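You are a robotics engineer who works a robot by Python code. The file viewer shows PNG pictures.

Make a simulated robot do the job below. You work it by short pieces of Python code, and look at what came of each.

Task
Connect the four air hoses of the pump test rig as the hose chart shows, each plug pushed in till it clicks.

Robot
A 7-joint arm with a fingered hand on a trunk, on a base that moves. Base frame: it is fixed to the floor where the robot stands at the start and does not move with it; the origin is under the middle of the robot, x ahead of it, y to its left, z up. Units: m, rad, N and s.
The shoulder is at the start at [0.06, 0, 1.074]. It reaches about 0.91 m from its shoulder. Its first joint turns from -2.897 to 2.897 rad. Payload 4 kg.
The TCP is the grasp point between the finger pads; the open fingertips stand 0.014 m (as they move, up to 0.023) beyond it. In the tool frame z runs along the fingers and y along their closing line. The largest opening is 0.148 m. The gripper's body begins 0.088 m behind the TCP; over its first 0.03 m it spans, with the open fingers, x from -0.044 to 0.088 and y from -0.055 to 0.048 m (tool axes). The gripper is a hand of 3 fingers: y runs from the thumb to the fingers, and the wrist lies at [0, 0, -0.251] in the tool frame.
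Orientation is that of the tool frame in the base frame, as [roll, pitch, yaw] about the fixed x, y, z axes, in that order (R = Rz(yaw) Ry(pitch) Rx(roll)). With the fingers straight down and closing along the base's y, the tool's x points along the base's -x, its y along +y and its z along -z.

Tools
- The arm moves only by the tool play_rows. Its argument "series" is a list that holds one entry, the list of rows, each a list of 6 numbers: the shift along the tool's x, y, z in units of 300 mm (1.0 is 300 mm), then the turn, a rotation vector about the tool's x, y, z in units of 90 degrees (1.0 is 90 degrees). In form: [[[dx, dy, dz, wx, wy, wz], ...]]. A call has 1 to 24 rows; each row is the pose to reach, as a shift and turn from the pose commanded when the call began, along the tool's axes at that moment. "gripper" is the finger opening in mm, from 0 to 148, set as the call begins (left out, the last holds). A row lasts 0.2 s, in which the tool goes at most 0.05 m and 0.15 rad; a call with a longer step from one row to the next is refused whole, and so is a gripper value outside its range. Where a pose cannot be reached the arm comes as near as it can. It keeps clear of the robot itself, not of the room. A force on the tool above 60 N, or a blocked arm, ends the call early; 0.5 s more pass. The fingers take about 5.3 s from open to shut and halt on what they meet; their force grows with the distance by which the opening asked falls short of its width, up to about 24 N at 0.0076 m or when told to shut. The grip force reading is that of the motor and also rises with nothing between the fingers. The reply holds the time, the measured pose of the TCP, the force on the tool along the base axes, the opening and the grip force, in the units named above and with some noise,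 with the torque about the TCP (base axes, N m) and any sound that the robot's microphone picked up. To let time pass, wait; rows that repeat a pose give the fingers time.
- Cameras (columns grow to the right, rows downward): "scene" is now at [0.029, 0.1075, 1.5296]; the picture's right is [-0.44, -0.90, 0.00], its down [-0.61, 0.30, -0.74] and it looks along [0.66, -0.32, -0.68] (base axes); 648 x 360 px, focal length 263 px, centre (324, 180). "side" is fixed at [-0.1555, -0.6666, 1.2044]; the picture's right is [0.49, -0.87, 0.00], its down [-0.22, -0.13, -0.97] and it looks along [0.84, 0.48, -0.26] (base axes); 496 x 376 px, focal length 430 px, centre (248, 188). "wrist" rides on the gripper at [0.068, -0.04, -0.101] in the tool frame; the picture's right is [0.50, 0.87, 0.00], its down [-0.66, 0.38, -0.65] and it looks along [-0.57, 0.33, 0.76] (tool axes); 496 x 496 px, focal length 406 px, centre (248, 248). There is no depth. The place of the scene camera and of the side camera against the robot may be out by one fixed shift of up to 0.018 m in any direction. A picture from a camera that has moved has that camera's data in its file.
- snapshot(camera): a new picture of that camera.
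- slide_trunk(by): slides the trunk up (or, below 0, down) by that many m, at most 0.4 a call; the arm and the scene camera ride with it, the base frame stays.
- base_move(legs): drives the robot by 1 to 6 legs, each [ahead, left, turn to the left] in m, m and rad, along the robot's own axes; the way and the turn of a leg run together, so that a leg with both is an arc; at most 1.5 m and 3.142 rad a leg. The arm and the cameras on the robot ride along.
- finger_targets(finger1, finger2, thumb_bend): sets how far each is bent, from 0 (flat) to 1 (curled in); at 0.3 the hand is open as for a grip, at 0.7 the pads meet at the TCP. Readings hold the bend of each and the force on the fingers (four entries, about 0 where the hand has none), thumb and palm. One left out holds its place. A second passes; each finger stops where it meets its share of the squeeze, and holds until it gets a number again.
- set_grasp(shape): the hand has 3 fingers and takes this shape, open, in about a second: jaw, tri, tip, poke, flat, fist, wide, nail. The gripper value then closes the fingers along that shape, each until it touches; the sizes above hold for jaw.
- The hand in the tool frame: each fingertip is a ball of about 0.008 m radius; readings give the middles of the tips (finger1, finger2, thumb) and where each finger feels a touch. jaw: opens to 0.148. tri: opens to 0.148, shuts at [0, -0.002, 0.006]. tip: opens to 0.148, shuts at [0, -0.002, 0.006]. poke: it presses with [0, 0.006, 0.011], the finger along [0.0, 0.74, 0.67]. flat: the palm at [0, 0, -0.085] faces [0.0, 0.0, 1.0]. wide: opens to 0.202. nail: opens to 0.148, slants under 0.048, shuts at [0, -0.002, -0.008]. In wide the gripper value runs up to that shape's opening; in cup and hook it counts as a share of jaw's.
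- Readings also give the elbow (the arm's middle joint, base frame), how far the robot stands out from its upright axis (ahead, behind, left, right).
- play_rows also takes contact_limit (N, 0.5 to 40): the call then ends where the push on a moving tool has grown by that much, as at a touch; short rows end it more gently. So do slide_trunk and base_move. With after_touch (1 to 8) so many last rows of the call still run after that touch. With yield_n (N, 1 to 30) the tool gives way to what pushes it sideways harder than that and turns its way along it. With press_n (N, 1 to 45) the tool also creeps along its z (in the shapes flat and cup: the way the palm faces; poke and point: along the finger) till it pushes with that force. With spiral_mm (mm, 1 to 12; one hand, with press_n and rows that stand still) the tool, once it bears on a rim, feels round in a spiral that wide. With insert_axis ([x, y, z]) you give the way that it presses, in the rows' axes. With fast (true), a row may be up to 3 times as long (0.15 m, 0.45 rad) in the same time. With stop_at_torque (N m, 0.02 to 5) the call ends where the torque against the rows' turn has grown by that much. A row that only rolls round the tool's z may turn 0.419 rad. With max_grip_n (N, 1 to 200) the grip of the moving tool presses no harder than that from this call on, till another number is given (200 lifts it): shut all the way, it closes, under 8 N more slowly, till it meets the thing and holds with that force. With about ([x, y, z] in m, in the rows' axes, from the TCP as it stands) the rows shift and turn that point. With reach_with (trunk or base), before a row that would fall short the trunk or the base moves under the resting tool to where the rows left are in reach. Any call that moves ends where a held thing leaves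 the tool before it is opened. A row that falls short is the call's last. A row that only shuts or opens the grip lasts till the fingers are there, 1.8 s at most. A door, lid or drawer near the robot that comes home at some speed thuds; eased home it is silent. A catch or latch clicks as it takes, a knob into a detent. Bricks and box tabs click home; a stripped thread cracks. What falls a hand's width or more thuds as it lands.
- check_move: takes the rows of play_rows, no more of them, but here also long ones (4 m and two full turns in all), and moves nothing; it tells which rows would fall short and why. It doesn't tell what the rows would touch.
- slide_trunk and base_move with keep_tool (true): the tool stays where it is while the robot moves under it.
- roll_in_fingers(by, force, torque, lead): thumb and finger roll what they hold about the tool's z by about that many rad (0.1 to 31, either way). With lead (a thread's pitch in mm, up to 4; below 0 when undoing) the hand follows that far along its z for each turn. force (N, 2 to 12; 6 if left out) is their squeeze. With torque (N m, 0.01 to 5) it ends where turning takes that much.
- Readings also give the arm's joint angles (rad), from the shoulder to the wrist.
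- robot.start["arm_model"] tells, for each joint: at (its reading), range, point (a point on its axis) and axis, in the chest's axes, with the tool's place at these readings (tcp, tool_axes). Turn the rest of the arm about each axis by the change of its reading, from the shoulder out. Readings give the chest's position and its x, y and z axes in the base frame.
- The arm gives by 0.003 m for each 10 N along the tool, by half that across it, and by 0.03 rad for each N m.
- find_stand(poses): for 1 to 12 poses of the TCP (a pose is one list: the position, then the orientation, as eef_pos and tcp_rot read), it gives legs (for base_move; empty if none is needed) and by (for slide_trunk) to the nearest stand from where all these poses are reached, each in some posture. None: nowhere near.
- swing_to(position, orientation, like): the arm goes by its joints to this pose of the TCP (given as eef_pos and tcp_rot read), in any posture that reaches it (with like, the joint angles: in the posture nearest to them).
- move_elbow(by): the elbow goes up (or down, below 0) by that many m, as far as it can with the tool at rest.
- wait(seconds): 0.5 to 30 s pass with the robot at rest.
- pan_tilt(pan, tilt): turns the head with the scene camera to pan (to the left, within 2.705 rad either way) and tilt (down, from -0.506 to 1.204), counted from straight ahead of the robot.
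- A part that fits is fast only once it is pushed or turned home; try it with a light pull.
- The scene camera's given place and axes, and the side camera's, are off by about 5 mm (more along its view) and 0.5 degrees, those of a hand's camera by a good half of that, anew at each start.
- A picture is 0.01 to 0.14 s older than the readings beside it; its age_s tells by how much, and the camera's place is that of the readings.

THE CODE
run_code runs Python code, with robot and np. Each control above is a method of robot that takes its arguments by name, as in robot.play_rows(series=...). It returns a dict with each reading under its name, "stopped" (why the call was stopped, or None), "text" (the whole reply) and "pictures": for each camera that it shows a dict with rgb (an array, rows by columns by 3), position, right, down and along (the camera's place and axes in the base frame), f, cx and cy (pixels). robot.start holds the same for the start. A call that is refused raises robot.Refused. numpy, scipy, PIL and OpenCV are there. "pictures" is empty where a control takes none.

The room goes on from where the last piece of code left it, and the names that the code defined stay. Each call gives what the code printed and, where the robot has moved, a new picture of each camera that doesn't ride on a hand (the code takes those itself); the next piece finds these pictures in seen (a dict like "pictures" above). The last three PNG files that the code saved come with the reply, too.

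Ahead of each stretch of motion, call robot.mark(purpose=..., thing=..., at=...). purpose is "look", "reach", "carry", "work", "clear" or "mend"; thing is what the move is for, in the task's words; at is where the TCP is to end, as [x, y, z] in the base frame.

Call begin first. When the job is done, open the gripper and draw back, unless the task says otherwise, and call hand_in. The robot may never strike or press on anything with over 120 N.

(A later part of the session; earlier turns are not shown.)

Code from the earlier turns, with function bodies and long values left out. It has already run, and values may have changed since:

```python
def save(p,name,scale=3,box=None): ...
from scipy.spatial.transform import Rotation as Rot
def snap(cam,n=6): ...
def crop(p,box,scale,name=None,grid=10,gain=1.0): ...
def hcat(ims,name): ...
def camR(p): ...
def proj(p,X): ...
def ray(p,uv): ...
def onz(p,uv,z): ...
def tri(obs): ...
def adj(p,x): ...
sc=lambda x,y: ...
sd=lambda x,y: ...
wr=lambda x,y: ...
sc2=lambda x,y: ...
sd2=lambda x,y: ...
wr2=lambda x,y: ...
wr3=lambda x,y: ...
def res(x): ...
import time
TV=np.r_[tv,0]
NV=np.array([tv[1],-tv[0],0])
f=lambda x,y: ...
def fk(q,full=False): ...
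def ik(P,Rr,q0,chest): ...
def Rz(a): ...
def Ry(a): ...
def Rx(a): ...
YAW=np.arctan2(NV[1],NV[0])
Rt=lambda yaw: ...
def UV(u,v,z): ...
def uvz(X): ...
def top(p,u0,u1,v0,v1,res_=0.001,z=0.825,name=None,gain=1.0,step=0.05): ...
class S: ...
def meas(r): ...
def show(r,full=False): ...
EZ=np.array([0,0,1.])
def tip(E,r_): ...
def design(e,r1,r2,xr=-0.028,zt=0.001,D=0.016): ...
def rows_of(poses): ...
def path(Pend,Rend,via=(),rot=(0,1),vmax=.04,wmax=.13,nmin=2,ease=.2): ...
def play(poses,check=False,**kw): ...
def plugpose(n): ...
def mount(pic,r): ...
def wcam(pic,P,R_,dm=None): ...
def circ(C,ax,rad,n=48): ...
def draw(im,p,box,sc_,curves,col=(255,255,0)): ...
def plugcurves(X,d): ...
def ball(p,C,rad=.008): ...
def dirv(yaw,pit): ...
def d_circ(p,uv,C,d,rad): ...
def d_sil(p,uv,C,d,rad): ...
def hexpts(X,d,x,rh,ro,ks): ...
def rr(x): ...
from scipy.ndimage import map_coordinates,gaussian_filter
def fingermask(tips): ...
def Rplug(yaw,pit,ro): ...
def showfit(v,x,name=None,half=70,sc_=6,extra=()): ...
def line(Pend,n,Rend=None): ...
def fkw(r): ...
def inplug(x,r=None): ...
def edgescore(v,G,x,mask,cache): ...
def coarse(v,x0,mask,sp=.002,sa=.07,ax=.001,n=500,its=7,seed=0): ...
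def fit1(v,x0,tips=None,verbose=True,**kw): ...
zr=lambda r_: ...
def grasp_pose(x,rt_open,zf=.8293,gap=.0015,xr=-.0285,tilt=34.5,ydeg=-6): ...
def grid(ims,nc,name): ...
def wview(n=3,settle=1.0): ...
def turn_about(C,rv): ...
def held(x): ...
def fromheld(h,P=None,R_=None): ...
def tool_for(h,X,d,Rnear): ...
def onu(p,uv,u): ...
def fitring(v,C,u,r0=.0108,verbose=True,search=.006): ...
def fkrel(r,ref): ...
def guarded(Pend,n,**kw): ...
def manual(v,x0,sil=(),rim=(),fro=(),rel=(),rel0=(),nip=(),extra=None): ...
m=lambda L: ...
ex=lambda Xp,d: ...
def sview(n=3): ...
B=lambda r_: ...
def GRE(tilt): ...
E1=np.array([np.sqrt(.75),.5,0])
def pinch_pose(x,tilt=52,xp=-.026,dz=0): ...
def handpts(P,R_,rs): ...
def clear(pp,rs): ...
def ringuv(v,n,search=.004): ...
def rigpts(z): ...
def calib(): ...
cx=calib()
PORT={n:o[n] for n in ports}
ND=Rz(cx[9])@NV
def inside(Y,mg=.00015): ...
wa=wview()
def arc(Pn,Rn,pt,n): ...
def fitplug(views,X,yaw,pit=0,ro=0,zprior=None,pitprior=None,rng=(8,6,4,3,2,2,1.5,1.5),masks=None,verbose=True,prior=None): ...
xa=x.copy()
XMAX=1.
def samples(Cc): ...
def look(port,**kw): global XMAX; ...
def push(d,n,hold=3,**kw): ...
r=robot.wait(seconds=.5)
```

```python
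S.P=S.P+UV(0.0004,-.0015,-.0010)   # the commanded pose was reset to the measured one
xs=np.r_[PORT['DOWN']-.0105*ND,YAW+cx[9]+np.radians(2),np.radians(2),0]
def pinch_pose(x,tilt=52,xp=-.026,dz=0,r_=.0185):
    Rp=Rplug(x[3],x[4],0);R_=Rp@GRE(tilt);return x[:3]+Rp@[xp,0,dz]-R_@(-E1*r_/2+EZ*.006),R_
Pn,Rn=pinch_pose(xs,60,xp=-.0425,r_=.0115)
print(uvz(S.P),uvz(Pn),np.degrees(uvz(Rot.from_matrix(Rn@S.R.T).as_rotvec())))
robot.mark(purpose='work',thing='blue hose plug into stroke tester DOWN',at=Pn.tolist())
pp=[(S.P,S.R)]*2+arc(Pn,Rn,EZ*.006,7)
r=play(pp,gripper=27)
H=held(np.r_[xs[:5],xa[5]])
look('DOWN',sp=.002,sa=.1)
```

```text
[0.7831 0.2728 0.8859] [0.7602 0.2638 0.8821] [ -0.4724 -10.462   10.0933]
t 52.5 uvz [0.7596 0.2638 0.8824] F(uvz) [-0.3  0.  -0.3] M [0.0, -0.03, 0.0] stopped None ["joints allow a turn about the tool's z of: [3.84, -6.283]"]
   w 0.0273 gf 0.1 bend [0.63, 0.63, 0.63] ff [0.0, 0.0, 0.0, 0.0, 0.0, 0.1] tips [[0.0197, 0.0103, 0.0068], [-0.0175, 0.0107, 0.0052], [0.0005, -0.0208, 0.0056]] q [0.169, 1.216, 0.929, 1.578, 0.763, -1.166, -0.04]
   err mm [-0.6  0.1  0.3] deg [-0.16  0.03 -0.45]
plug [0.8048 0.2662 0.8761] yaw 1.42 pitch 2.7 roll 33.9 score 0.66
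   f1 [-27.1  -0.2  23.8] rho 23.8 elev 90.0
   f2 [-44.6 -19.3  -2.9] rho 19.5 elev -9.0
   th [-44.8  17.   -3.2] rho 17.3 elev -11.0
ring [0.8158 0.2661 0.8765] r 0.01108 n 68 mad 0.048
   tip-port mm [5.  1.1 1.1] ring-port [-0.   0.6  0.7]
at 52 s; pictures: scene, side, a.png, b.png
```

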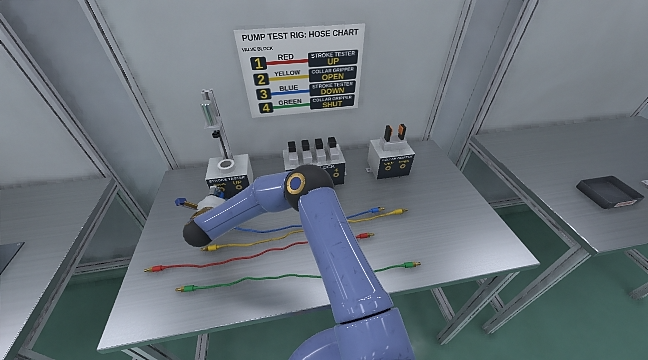

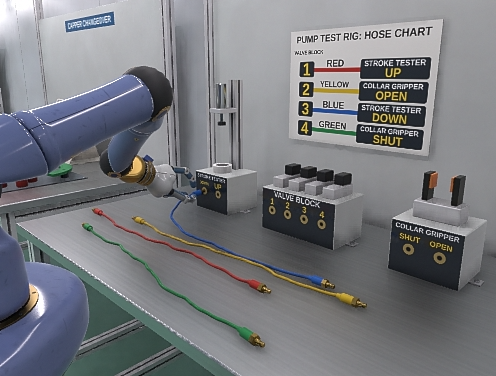

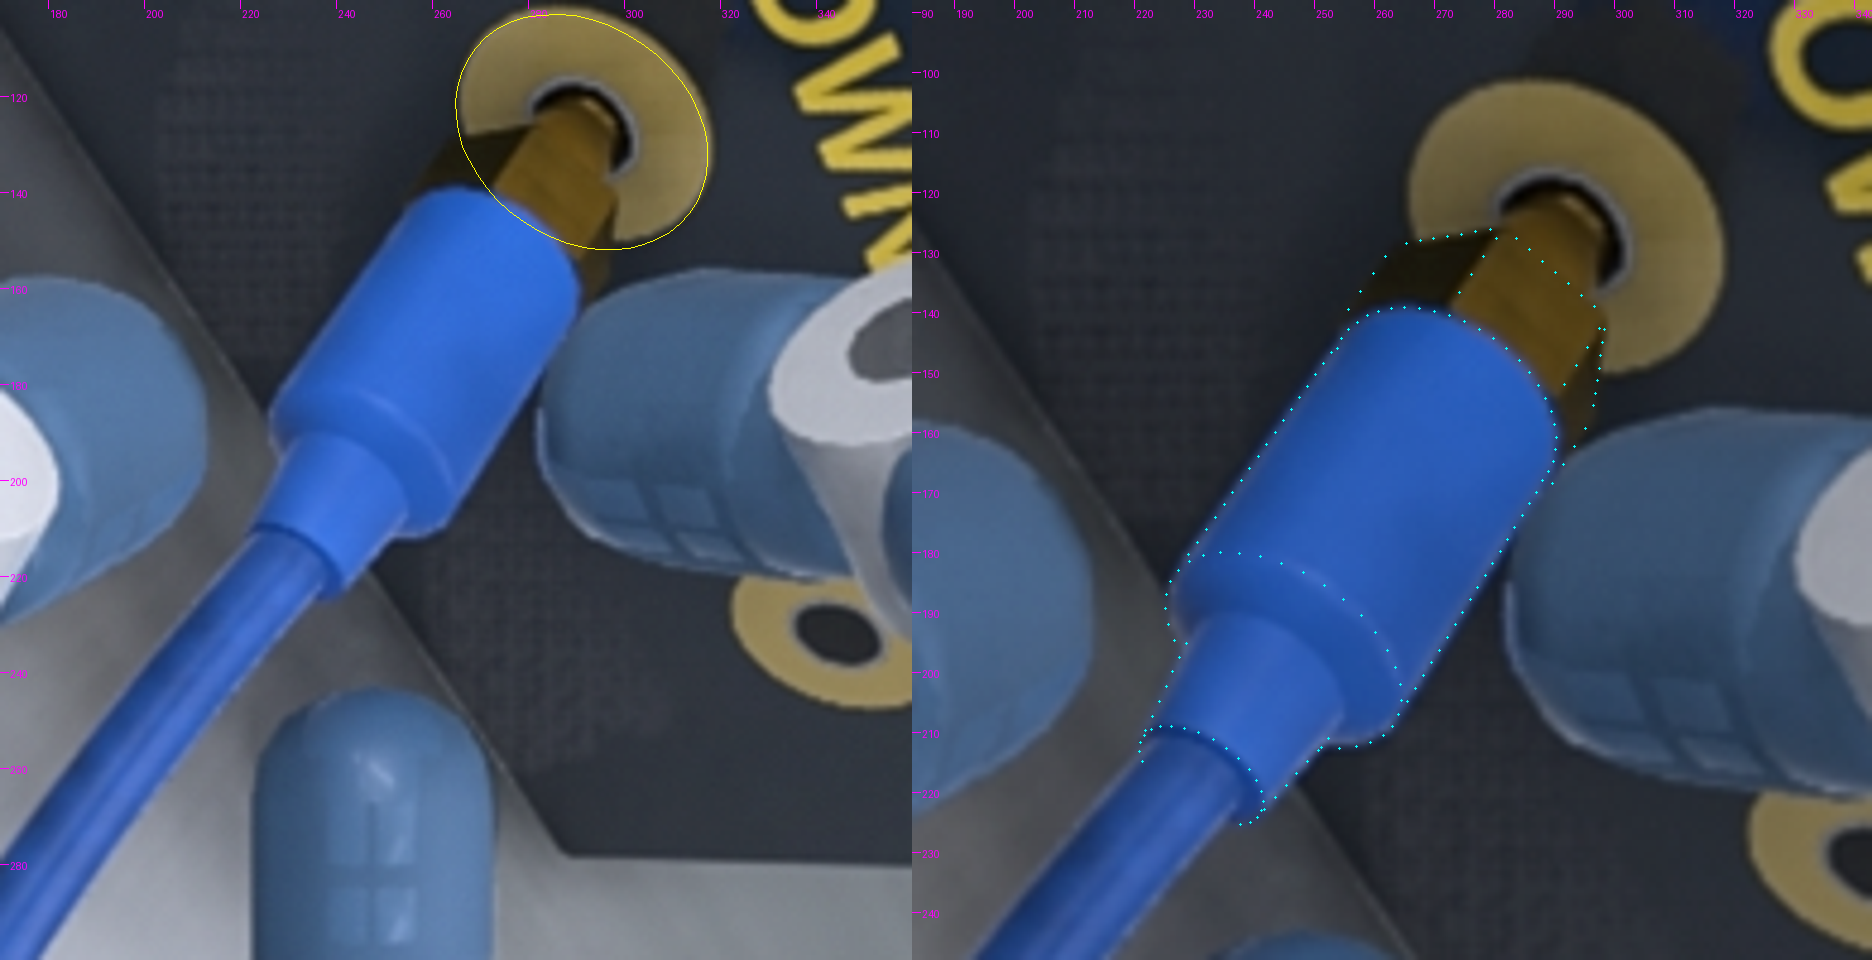

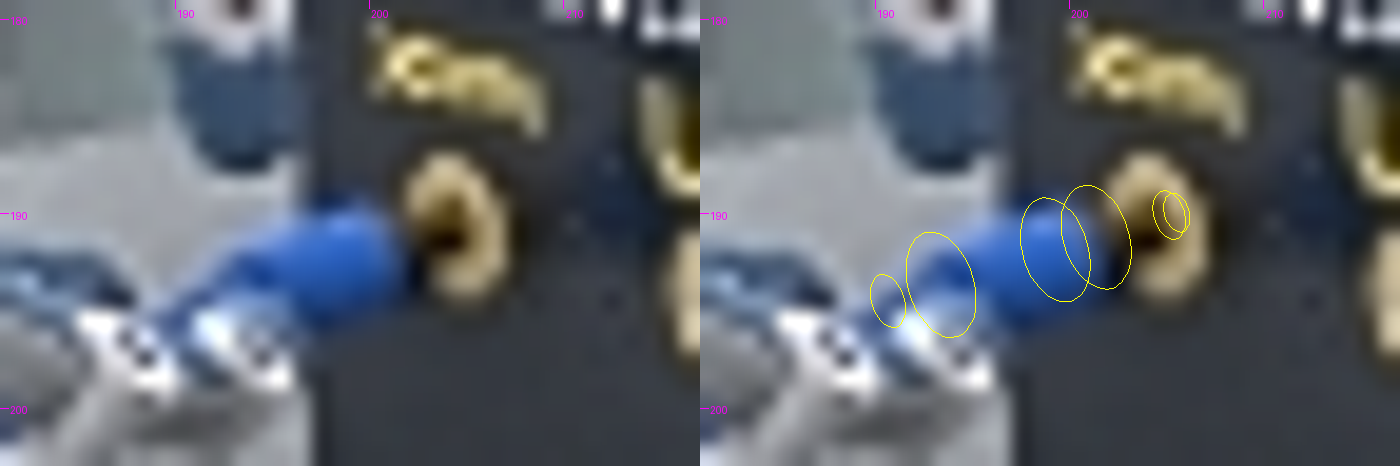

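```python
H=held(xa)
r=push(0.,1,hold=1,gripper=7,max_grip_n=5)
look('DOWN')
```

```text
t 53.9 uvz [0.7597 0.2637 0.882 ] F(uvz) [-0.3 -0.4 -0.1] M [0.02, 0.01, -0.03] stopped None ['mean force: [0.06, -0.38, 0.1]', 'touch: [-, [-0.0051, 0.0021, 0.008], -]', "joints allow a turn about the tool's z of: [3.84, -6.283]"]
   w 0.0094 gf 5.1 bend [0.71, 0.69, 0.68] ff [0.1, 0.7, 0.0, 0.1, 0.0, 0.0] tips [[0.0067, 0.0032, 0.0028], [-0.0083, 0.0059, 0.0048], [-0.0005, -0.0101, 0.0048]] q [0.169, 1.216, 0.929, 1.578, 0.763, -1.166, -0.04]
   err mm [-0.6 -0.  -0.1] deg [-0.14  0.15 -0.49]
   mean F uvz [ 0.16 -0.35  0.1 ]
plug [0.8037 0.2669 0.8775] yaw 1.78 pitch 2.84 roll 33.7 score 0.7
   f1 [-37.1  -1.1  11.7] rho 11.7 elev 85.0
   f2 [-41.3 -11.    0.7] rho 11.0 elev 3.0
   th [-42.    6.8  -0.4] rho 6.8 elev -3.0
ring [0.8158 0.2663 0.8769] r 0.01107 n 66 mad 0.044
   tip-port mm [3.9 1.9 2.6] ring-port [-0.   0.8  1.2]
at 54 s; pictures: scene, side, a.png, b.png
```

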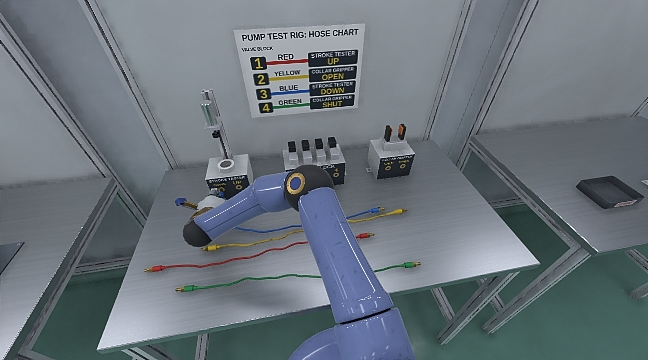

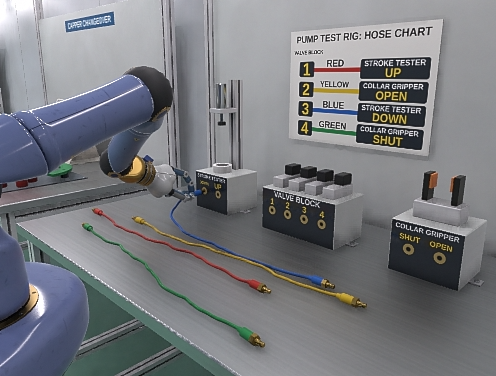

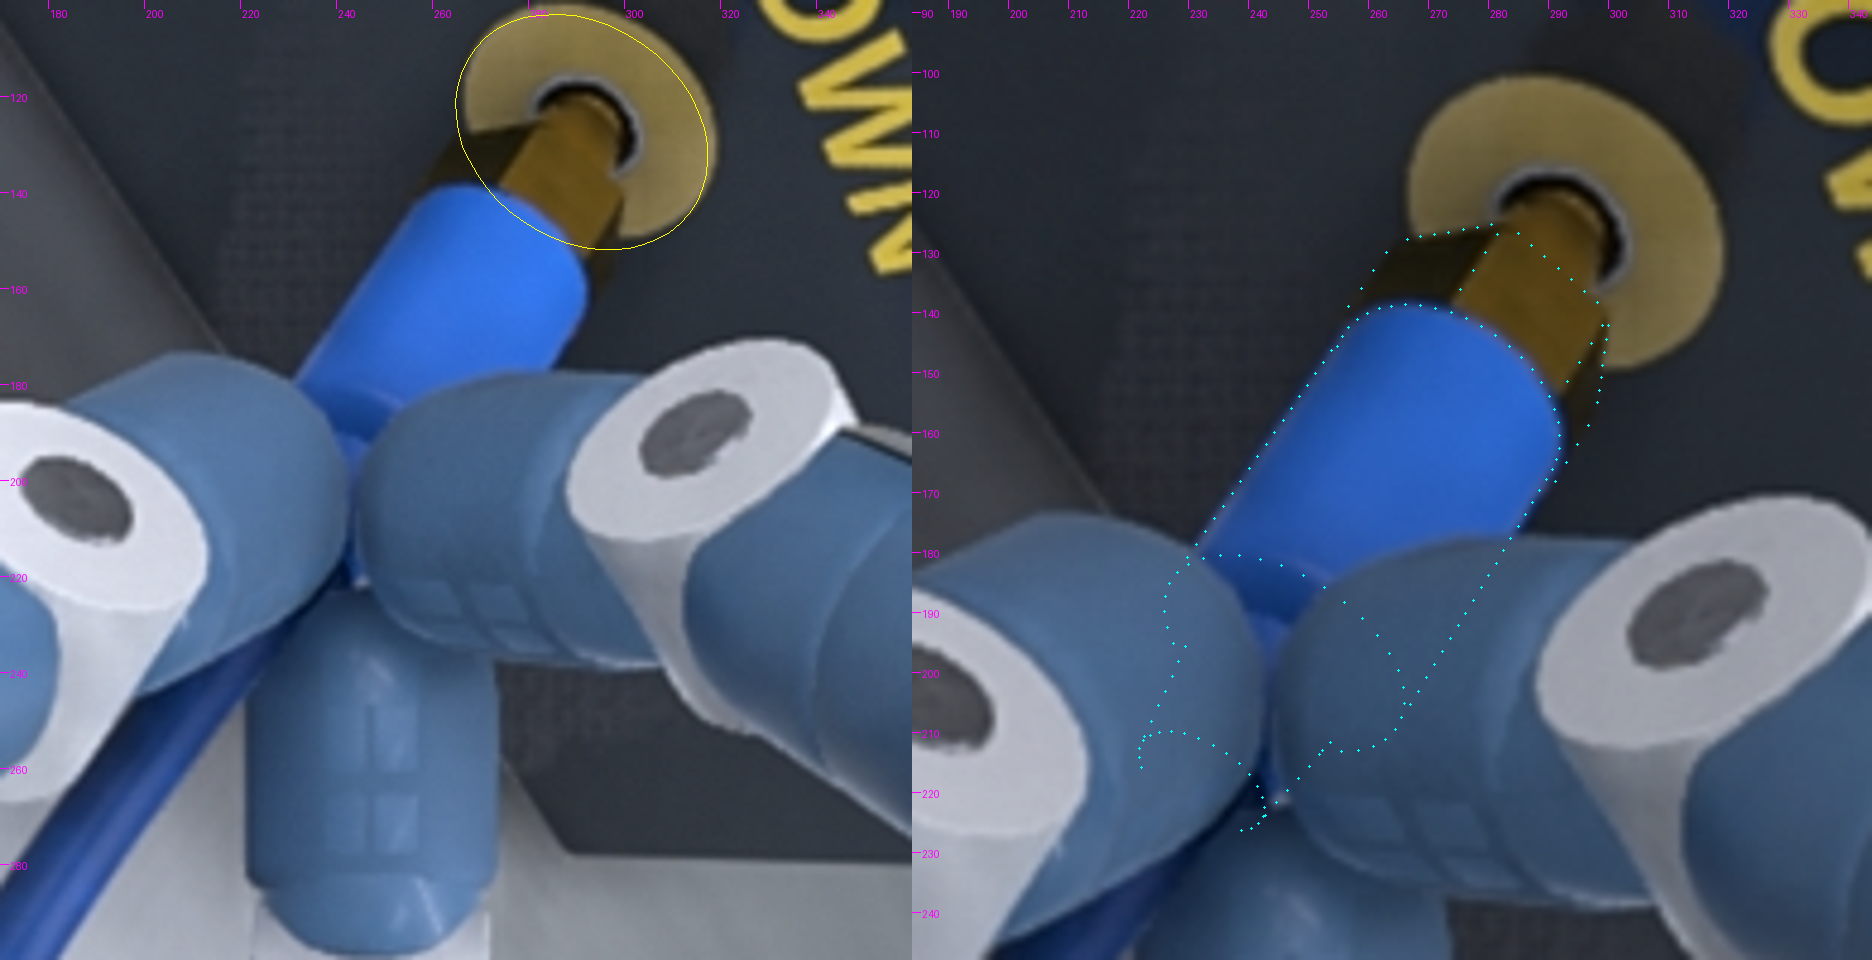

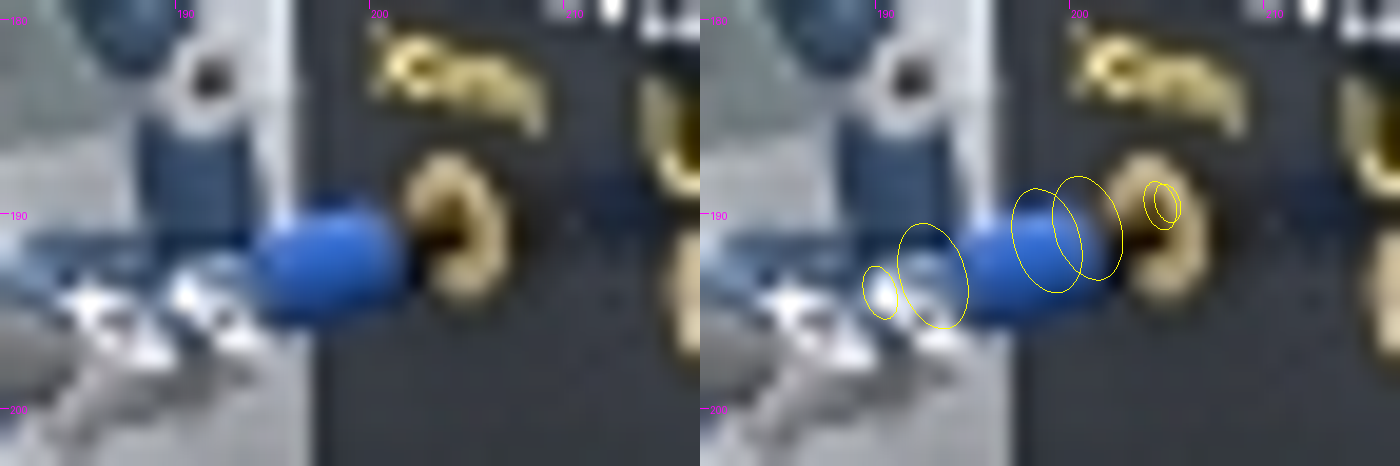

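```python
r=push(.009,6,hold=2)
look('DOWN')
```

```text
t 55.9 uvz [0.7668 0.2639 0.8832] F(uvz) [-4.4 -0.6  1.5] M [0.02, 0.02, 0.04] stopped None ['mean force: [-4.41, 1.1, 1.11]', 'touch: [-, [-0.009, 0.0004, 0.0084], [-0.0039, -0.0058, 0.0071]]', "joints allow a turn about the tool's z of: [3.84, -6.283]"]
   w 0.0064 gf 1.4 bend [0.7, 0.69, 0.68] ff [0.0, 2.1, 0.0, 0.1, 1.8, 0.1] tips [[0.0078, 0.0037, 0.0047], [-0.0083, 0.0059, 0.0048], [0.0006, -0.011, 0.0056]] q [0.166, 1.222, 0.925, 1.546, 0.77, -1.145, -0.058]
   err mm [-2.5  0.1  1.1] deg [ 0.    0.14 -0.63]
   mean F uvz [-4.54 -0.1   1.11]
plug [0.8089 0.2665 0.8769] yaw 1.64 pitch 3.97 roll 34.1 score 0.64
   f1 [-30.7  -0.8  12.8] rho 12.9 elev 86.0
   f2 [-37.3 -10.8   1.9] rho 11.0 elev 10.0
   th [-37.2   8.2   0.8] rho 8.3 elev 6.0
ring [0.8158 0.2666 0.8774] r 0.0109 n 61 mad 0.046
   tip-port mm [9.1 1.5 2.2] ring-port [-0.   1.   1.6]
at 56 s; pictures: scene, side, a.png, b.png
```

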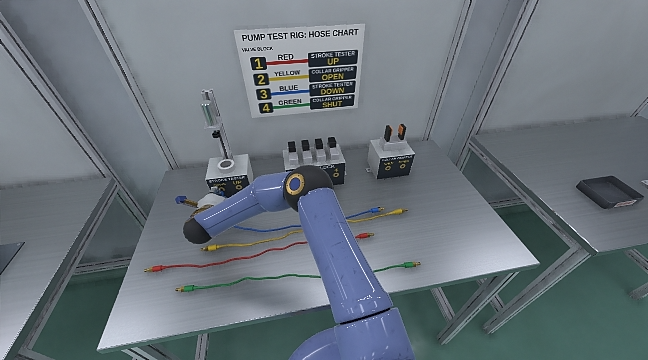

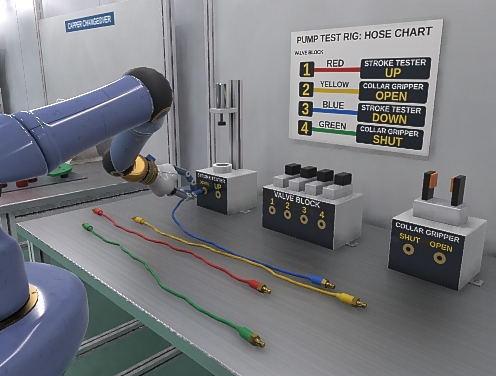

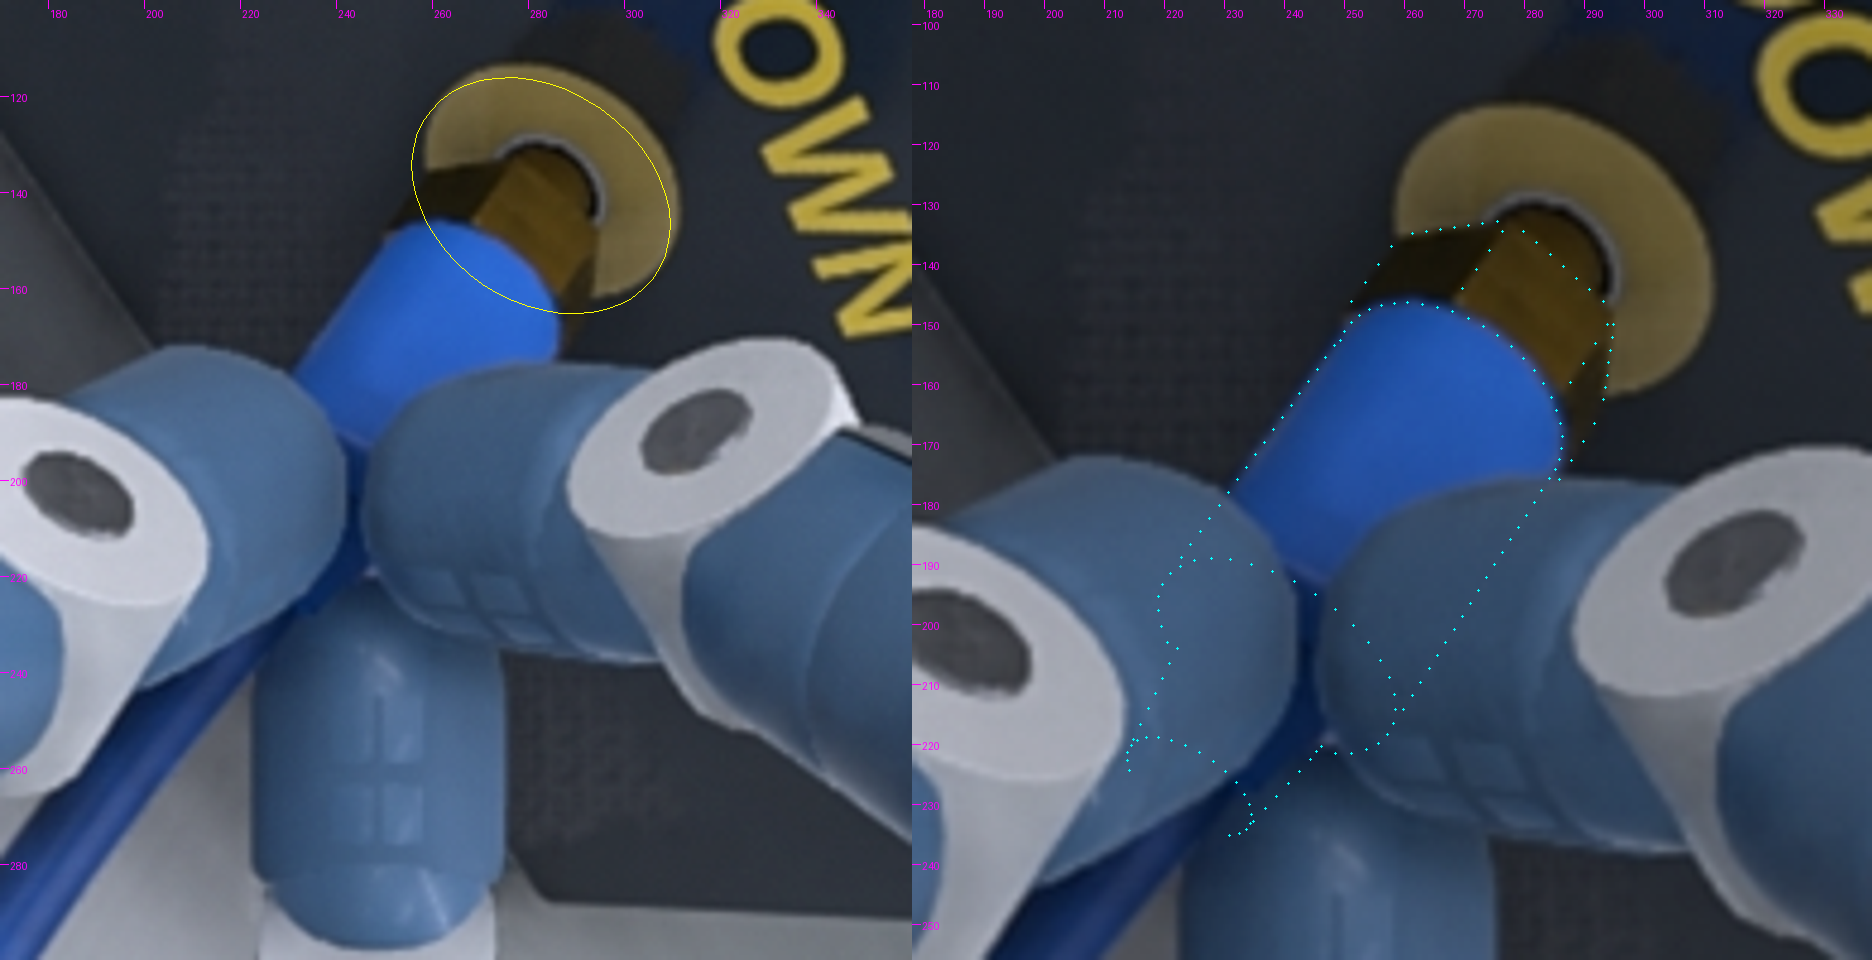

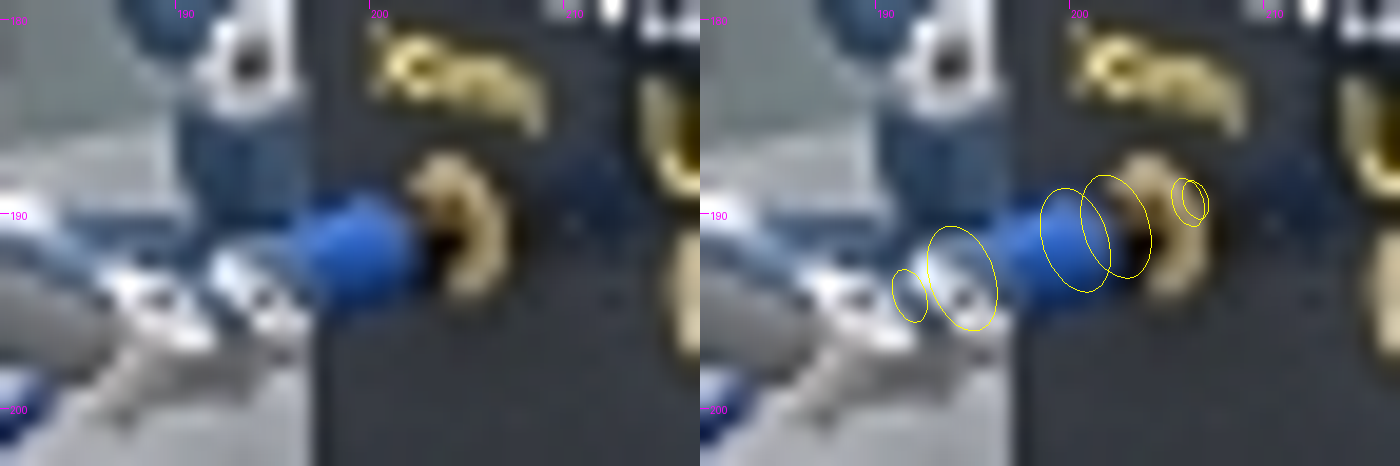

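```python
H=held(xa)
r=push(.010*ND+[0,0,.0005],7,hold=2)
look('DOWN')
```

```text
t 57.8 uvz [0.7702 0.2635 0.8845] F(uvz) [-16.6  -3.6   1.2] M [-0.01, 0.15, -0.06] stopped None ['mean force: [-16.41, 1.83, 1.89]', 'touch: [-, [-0.01, 0.0029, 0.0118], [-0.0002, -0.0084, 0.0101]]', "joints allow a turn about the tool's z of: [3.84, -6.283]"]
   w 0.007 gf 0.4 bend [0.69, 0.68, 0.68] ff [0.1, 11.7, 0.1, 0.1, 5.4, 0.0] tips [[0.0079, 0.0046, 0.0047], [-0.0114, 0.0049, 0.0051], [-0.0005, -0.0115, 0.0055]] q [0.164, 1.223, 0.923, 1.525, 0.78, -1.127, -0.077]
   err mm [-9.  -0.3  1.9] deg [-0.21  0.44 -0.44]
   mean F uvz [-16.31  -2.56   1.89]
plug [0.8182 0.2649 0.8738] yaw 0.94 pitch 5.48 roll 36.5 score 0.56
   f1 [-29.   -0.3  17.5] rho 17.5 elev 89.0
   f2 [-37.6 -10.4   3.5] rho 10.9 elev 19.0
   th [-37.    9.3   4.3] rho 10.3 elev 25.0
ring [0.8158 0.2697 0.8816] r 0.01034 n 62 mad 0.027
   tip-port mm [18.4 -0.3 -0.4] ring-port [-0.   4.2  5.9]
at 58 s; pictures: scene, side, a.png, b.png
```

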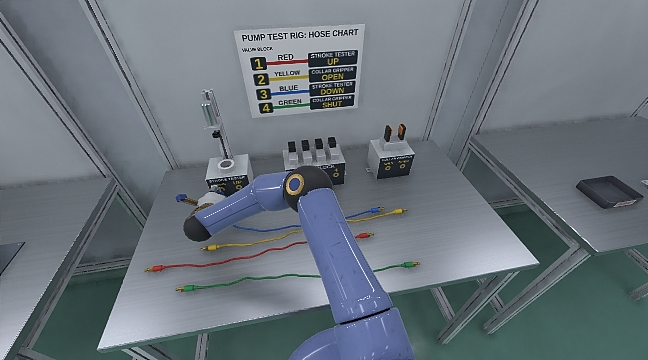

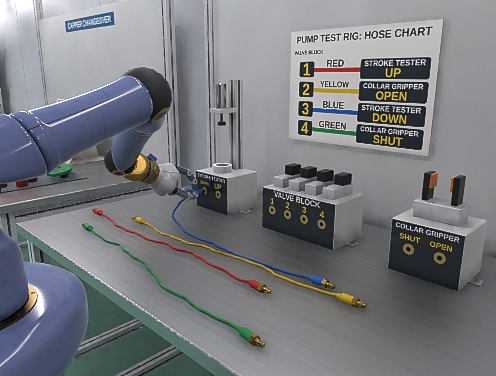

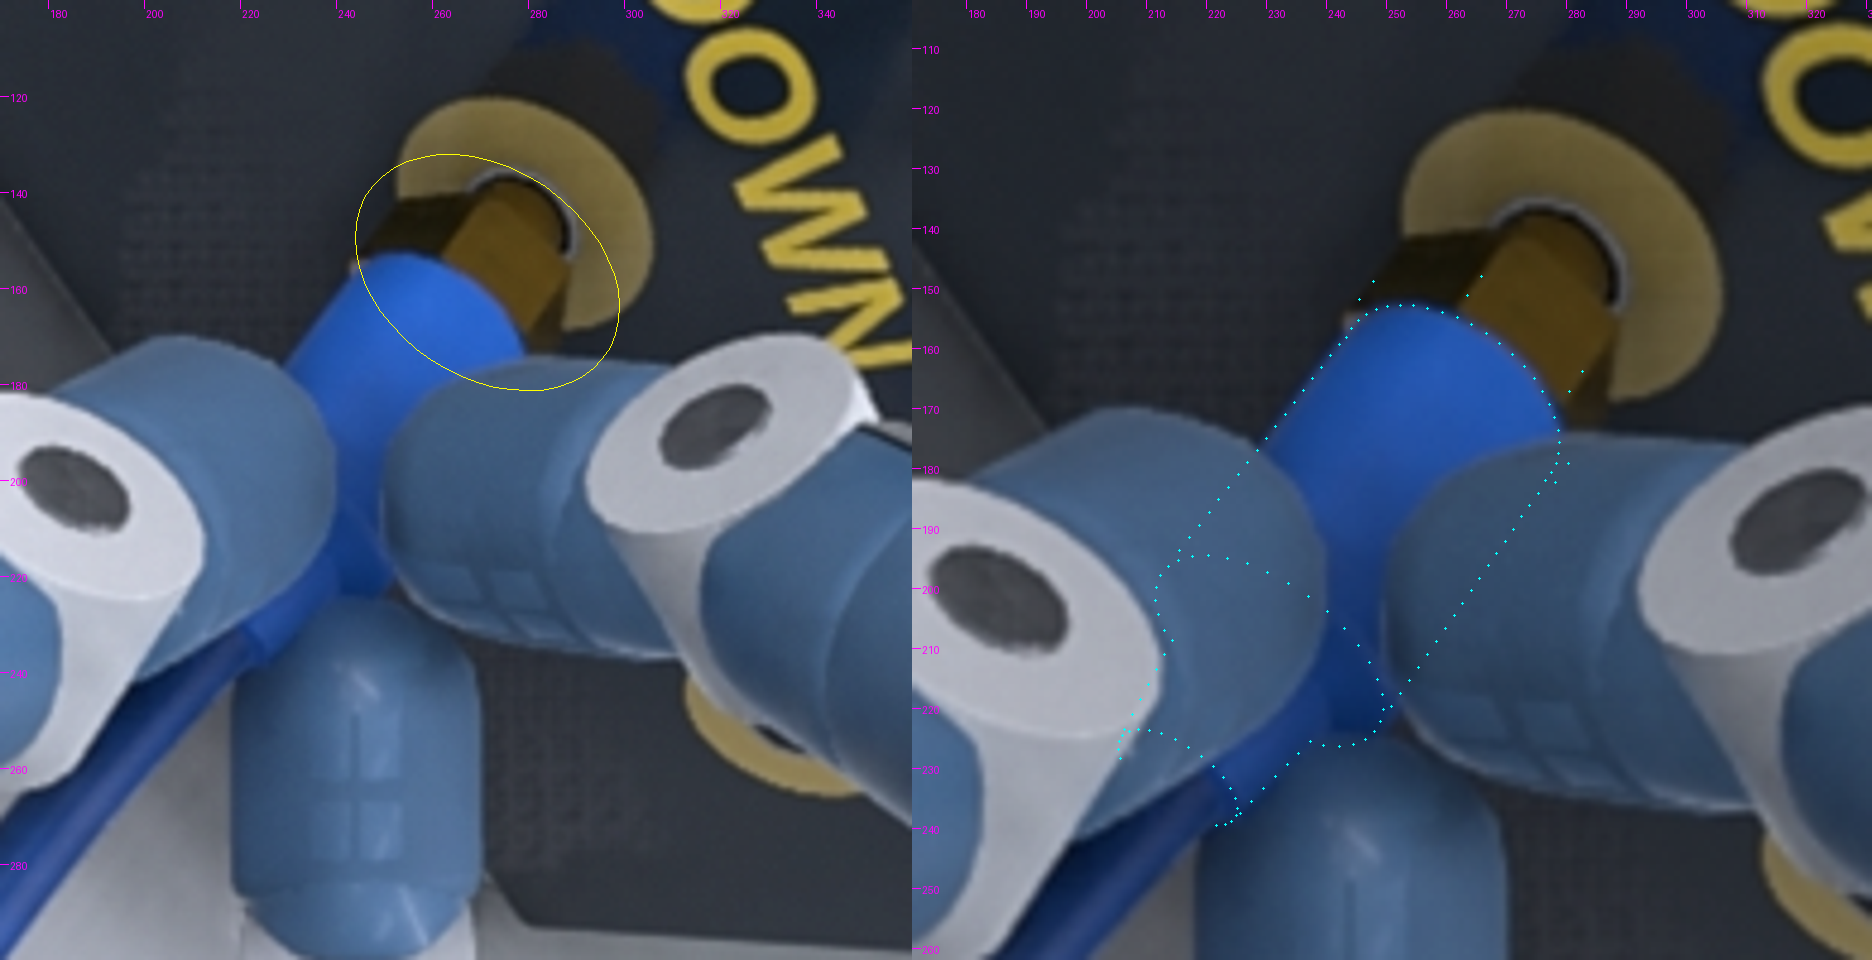

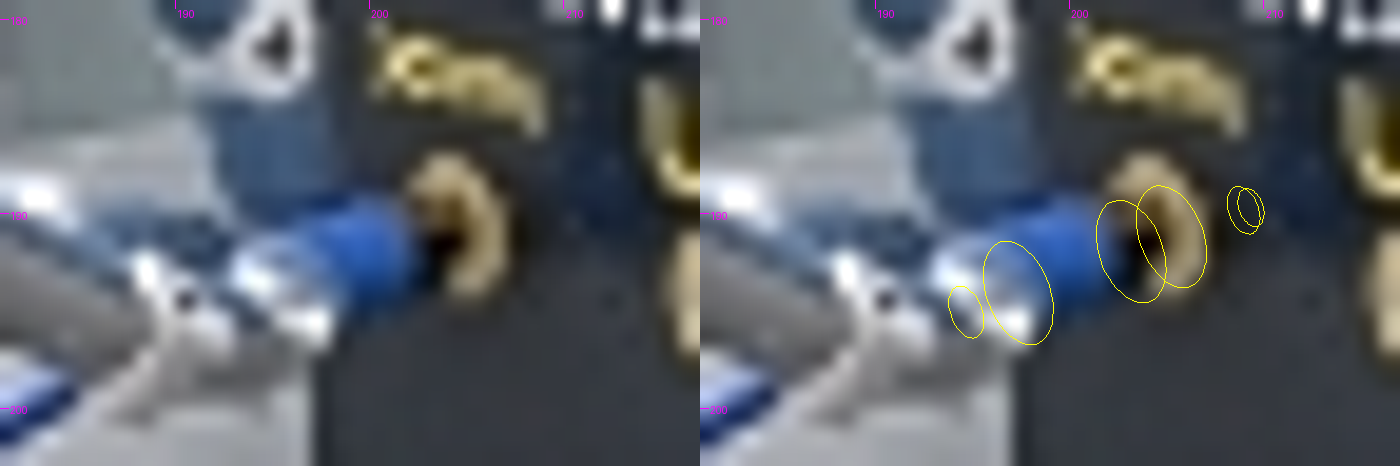

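```python
def wrench(port,r=None):
    r=r or S.r;F=np.array(r.get('mean force',r['force']));M=np.array(r['moment'])+np.cross(np.array(r['eef_pos'])-PORT[port],F)
    print('   F',uvz(F).round(1),'M at mouth',uvz(M).round(3));return F,M
def ringshift(v,port):
    """how far the hand stands back from its commanded pose, from the ring's place in the picture"""
    best=None
    for du in np.arange(-.002,.02,.002):
        q=dict(v);q['position']=v['position']-du*ND
        I=v['rgbf'];Y=np.clip(((I[...,0]+I[...,1])/2-I[...,2])/(I.mean(2)+15),-.1,.45);th=np.linspace(0,2*np.pi,90);D=np.cos(th)[:,None]*TV+np.sin(th)[:,None]*EZ
        def at(X): z=proj(q,X)-.5;return map_coordinates(Y,[z[:,1],z[:,0]],order=1,mode='nearest').mean()
        sc_=at(PORT[port]+D*.0095)-at(PORT[port]+D*.0128)
        if best is None or sc_>best[0]: best=(sc_,q)
    C,_=fitring(best[1],PORT[port],PORT[port]@NV,search=.0021,verbose=False)
    return proj(best[1],C)
def look2(port,roll=None,name='a.png'):
    """plug in the socket: the camera is placed by the ring, the plug is tied to the hole"""
    global wa,xa,XMAX
    time.sleep(.7);pic=snap('wrist',3);P,R_=meas(S.r);v=wcam(pic,P,R_)
    try:
        C,_=fitring(v,PORT[port],PORT[port]@NV,search=.0028,verbose=False);d=ray(v,proj(v,C));e=PORT[port]-C;e-=d*(e@d)
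        if np.linalg.norm(e)<.004: v['position']=v['position']+e
    except Exception as ex_: print('no ring')
    wa=v;mask=fingermask(S.r['fingertips']);res_=[]
    for gap in(0,.003,.006,.009,.012):
        XMAX=gap+.0005;x0=np.r_[PORT[port]-gap*ND,YAW,.03,xa[5] if roll is None else roll]
        x=coarse(v,x0,mask,sp=.0008,sa=.04,ax=.0012,n=200,its=5)
        pr=lambda x:np.repeat(np.cross(PORT[port]+.002*ND-x[:3],dirv(*x[3:5]))/.001,12)
        x=fitplug([v],x[:3],*x[3:],masks=[mask],rng=(1.5,1.5,1.25,1.25),verbose=False,prior=pr);res_.append((fitplug.score,x))
    sc_,xa=max(res_,key=lambda t:t[0]);gap=(PORT[port]-xa[:3])@ND;XMAX=gap+.0005
    print('   gap mm',round(gap*1000,1),'yaw',np.degrees(xa[3]-YAW).round(1),'pitch',np.degrees(xa[4]).round(1),'score',round(sc_,2))
    hcat([crop(v,(170,70,360,270),4.8,grid=20,gain=1.4),showfit(v,xa,half=80)],name);XMAX=1.
    return gap
r=push(UV(0,-.0005,.0022),2,hold=3);wrench('DOWN')
look2('DOWN')
```

```text
t 58.9 uvz [0.7727 0.2643 0.8864] F(uvz) [-12.4  -1.8   0.2] M [0.02, 0.13, -0.06] stopped None ['mean force: [-12.85, 2.19, 0.95]', 'touch: [-, [-0.0104, 0.0034, 0.0119], [-0.0017, -0.0081, 0.0104]]', "joints allow a turn about the tool's z of: [3.84, -6.283]"]
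   w 0.007 gf 0.8 bend [0.69, 0.68, 0.68] ff [0.0, 8.9, 0.0, 0.0, 5.0, 0.0] tips [[0.0079, 0.0046, 0.0047], [-0.0117, 0.0039, 0.0063], [-0.0005, -0.0115, 0.0055]] q [0.166, 1.22, 0.923, 1.522, 0.784, -1.124, -0.08]
   err mm [-6.5  0.9  1.6] deg [-0.11  0.46 -0.47]
   mean F uvz [-12.97  -1.27   0.95]
   F [-13.   -1.3   1. ] M at mouth [-0.003  0.033 -0.021]
   gap mm 4.5 yaw 0.1 pitch 2.8 score 0.58
at 59 s; pictures: scene, side, a.png
```

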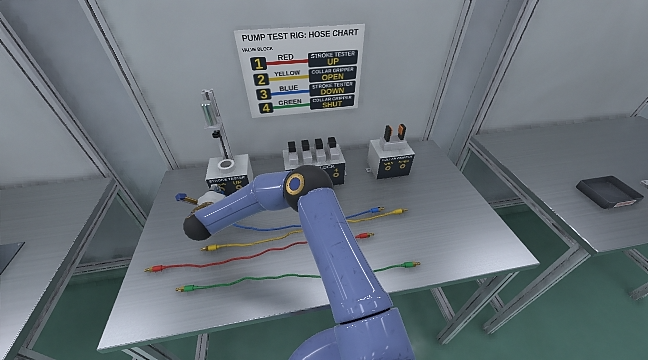

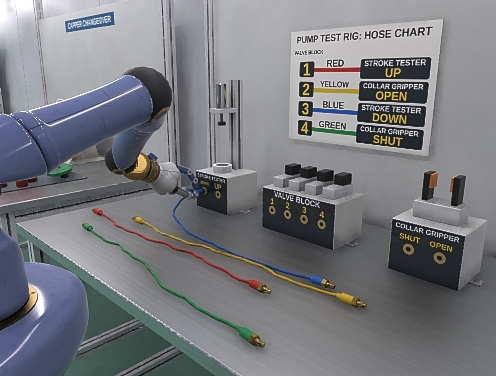

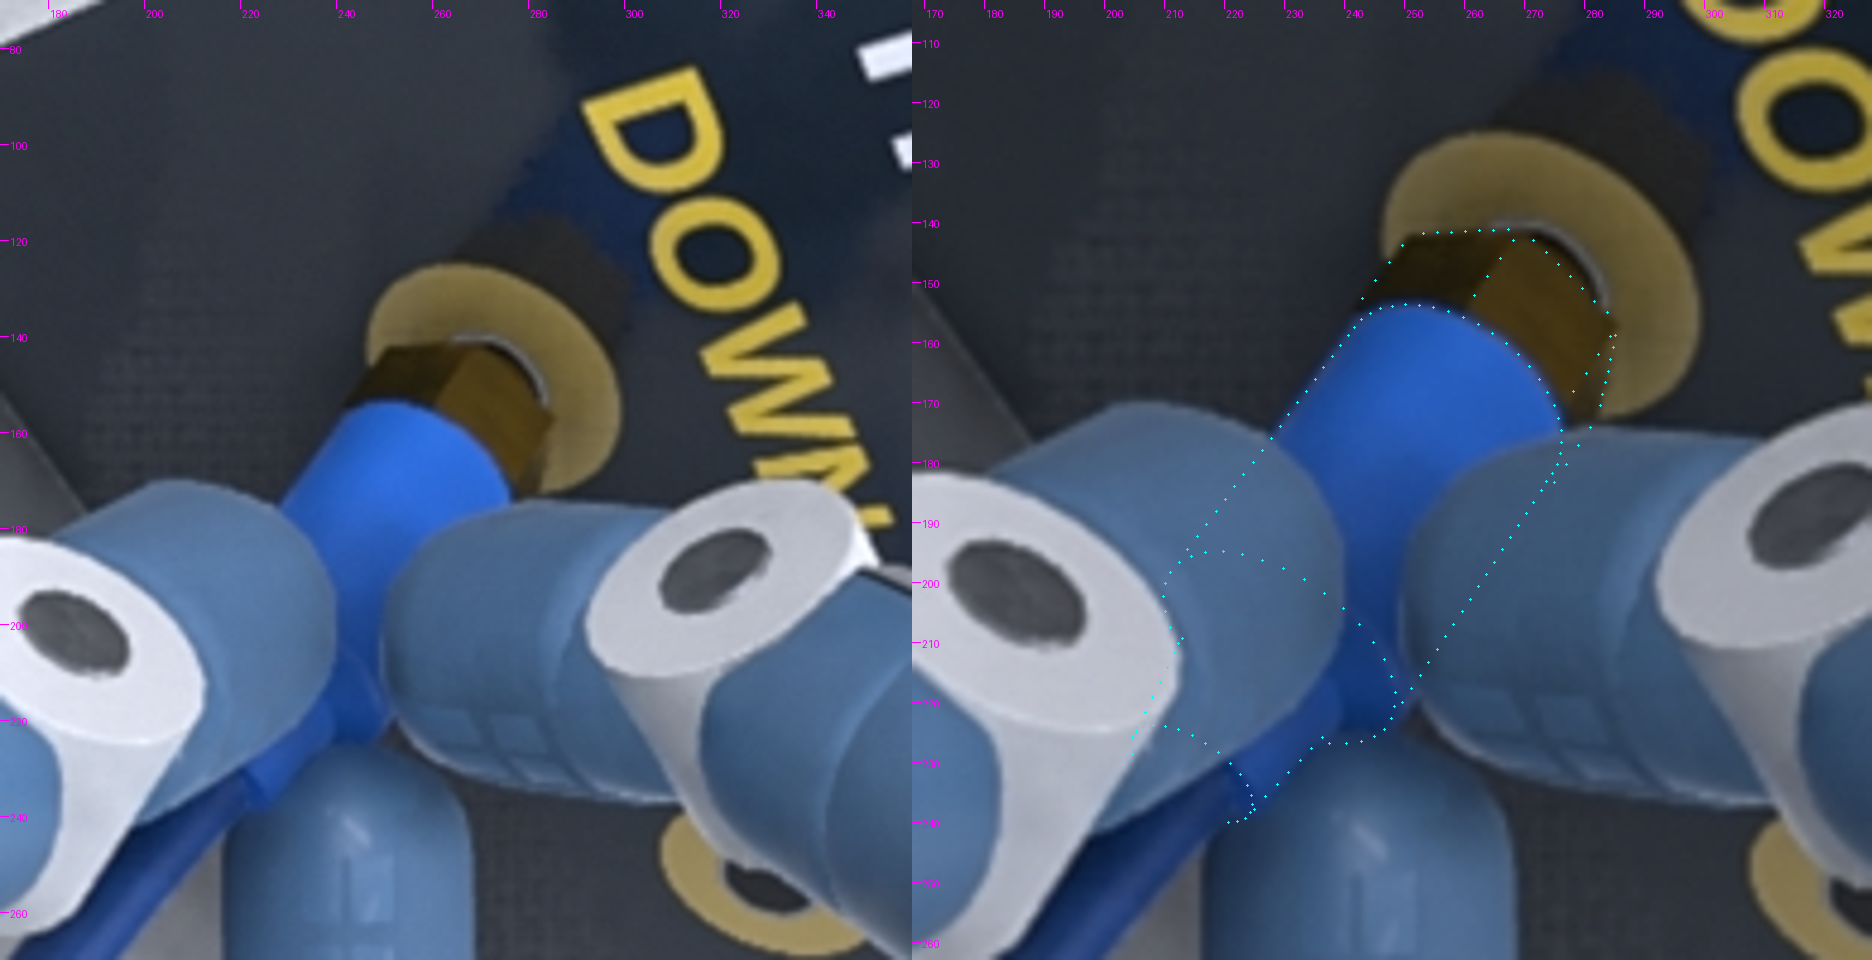

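```python
r=push(UV(.0035,0,.0012),3,hold=3);wrench('DOWN')
look2('DOWN')
```

```text
t 60.2 uvz [0.7768 0.2626 0.887 ] F(uvz) [-11.   -1.1   0.9] M [0.04, 0.11, -0.02] stopped None ['mean force: [-10.76, 2.53, 0.57]', 'touch: [-, [-0.0093, 0.0026, 0.0121], [-0.0012, -0.0077, 0.0107]]', "joints allow a turn about the tool's z of: [3.84, -6.283]", 'heard: snap']
   w 0.0069 gf 0.5 bend [0.69, 0.68, 0.68] ff [0.1, 7.2, 0.0, 0.0, 5.3, 0.0] tips [[0.0079, 0.0046, 0.0047], [-0.0117, 0.0039, 0.0063], [-0.0005, -0.0115, 0.0055]] q [0.166, 1.222, 0.923, 1.508, 0.785, -1.112, -0.087]
   err mm [-6.  -0.7  1. ] deg [-0.02  0.39 -0.3 ]
   mean F uvz [-11.05  -0.39   0.57]
   F [-11.   -0.4   0.6] M at mouth [ 0.012  0.014 -0.037]
   gap mm 0.1 yaw 1.3 pitch 1.3 score 0.56
at 60 s; pictures: scene, side, a.png
```

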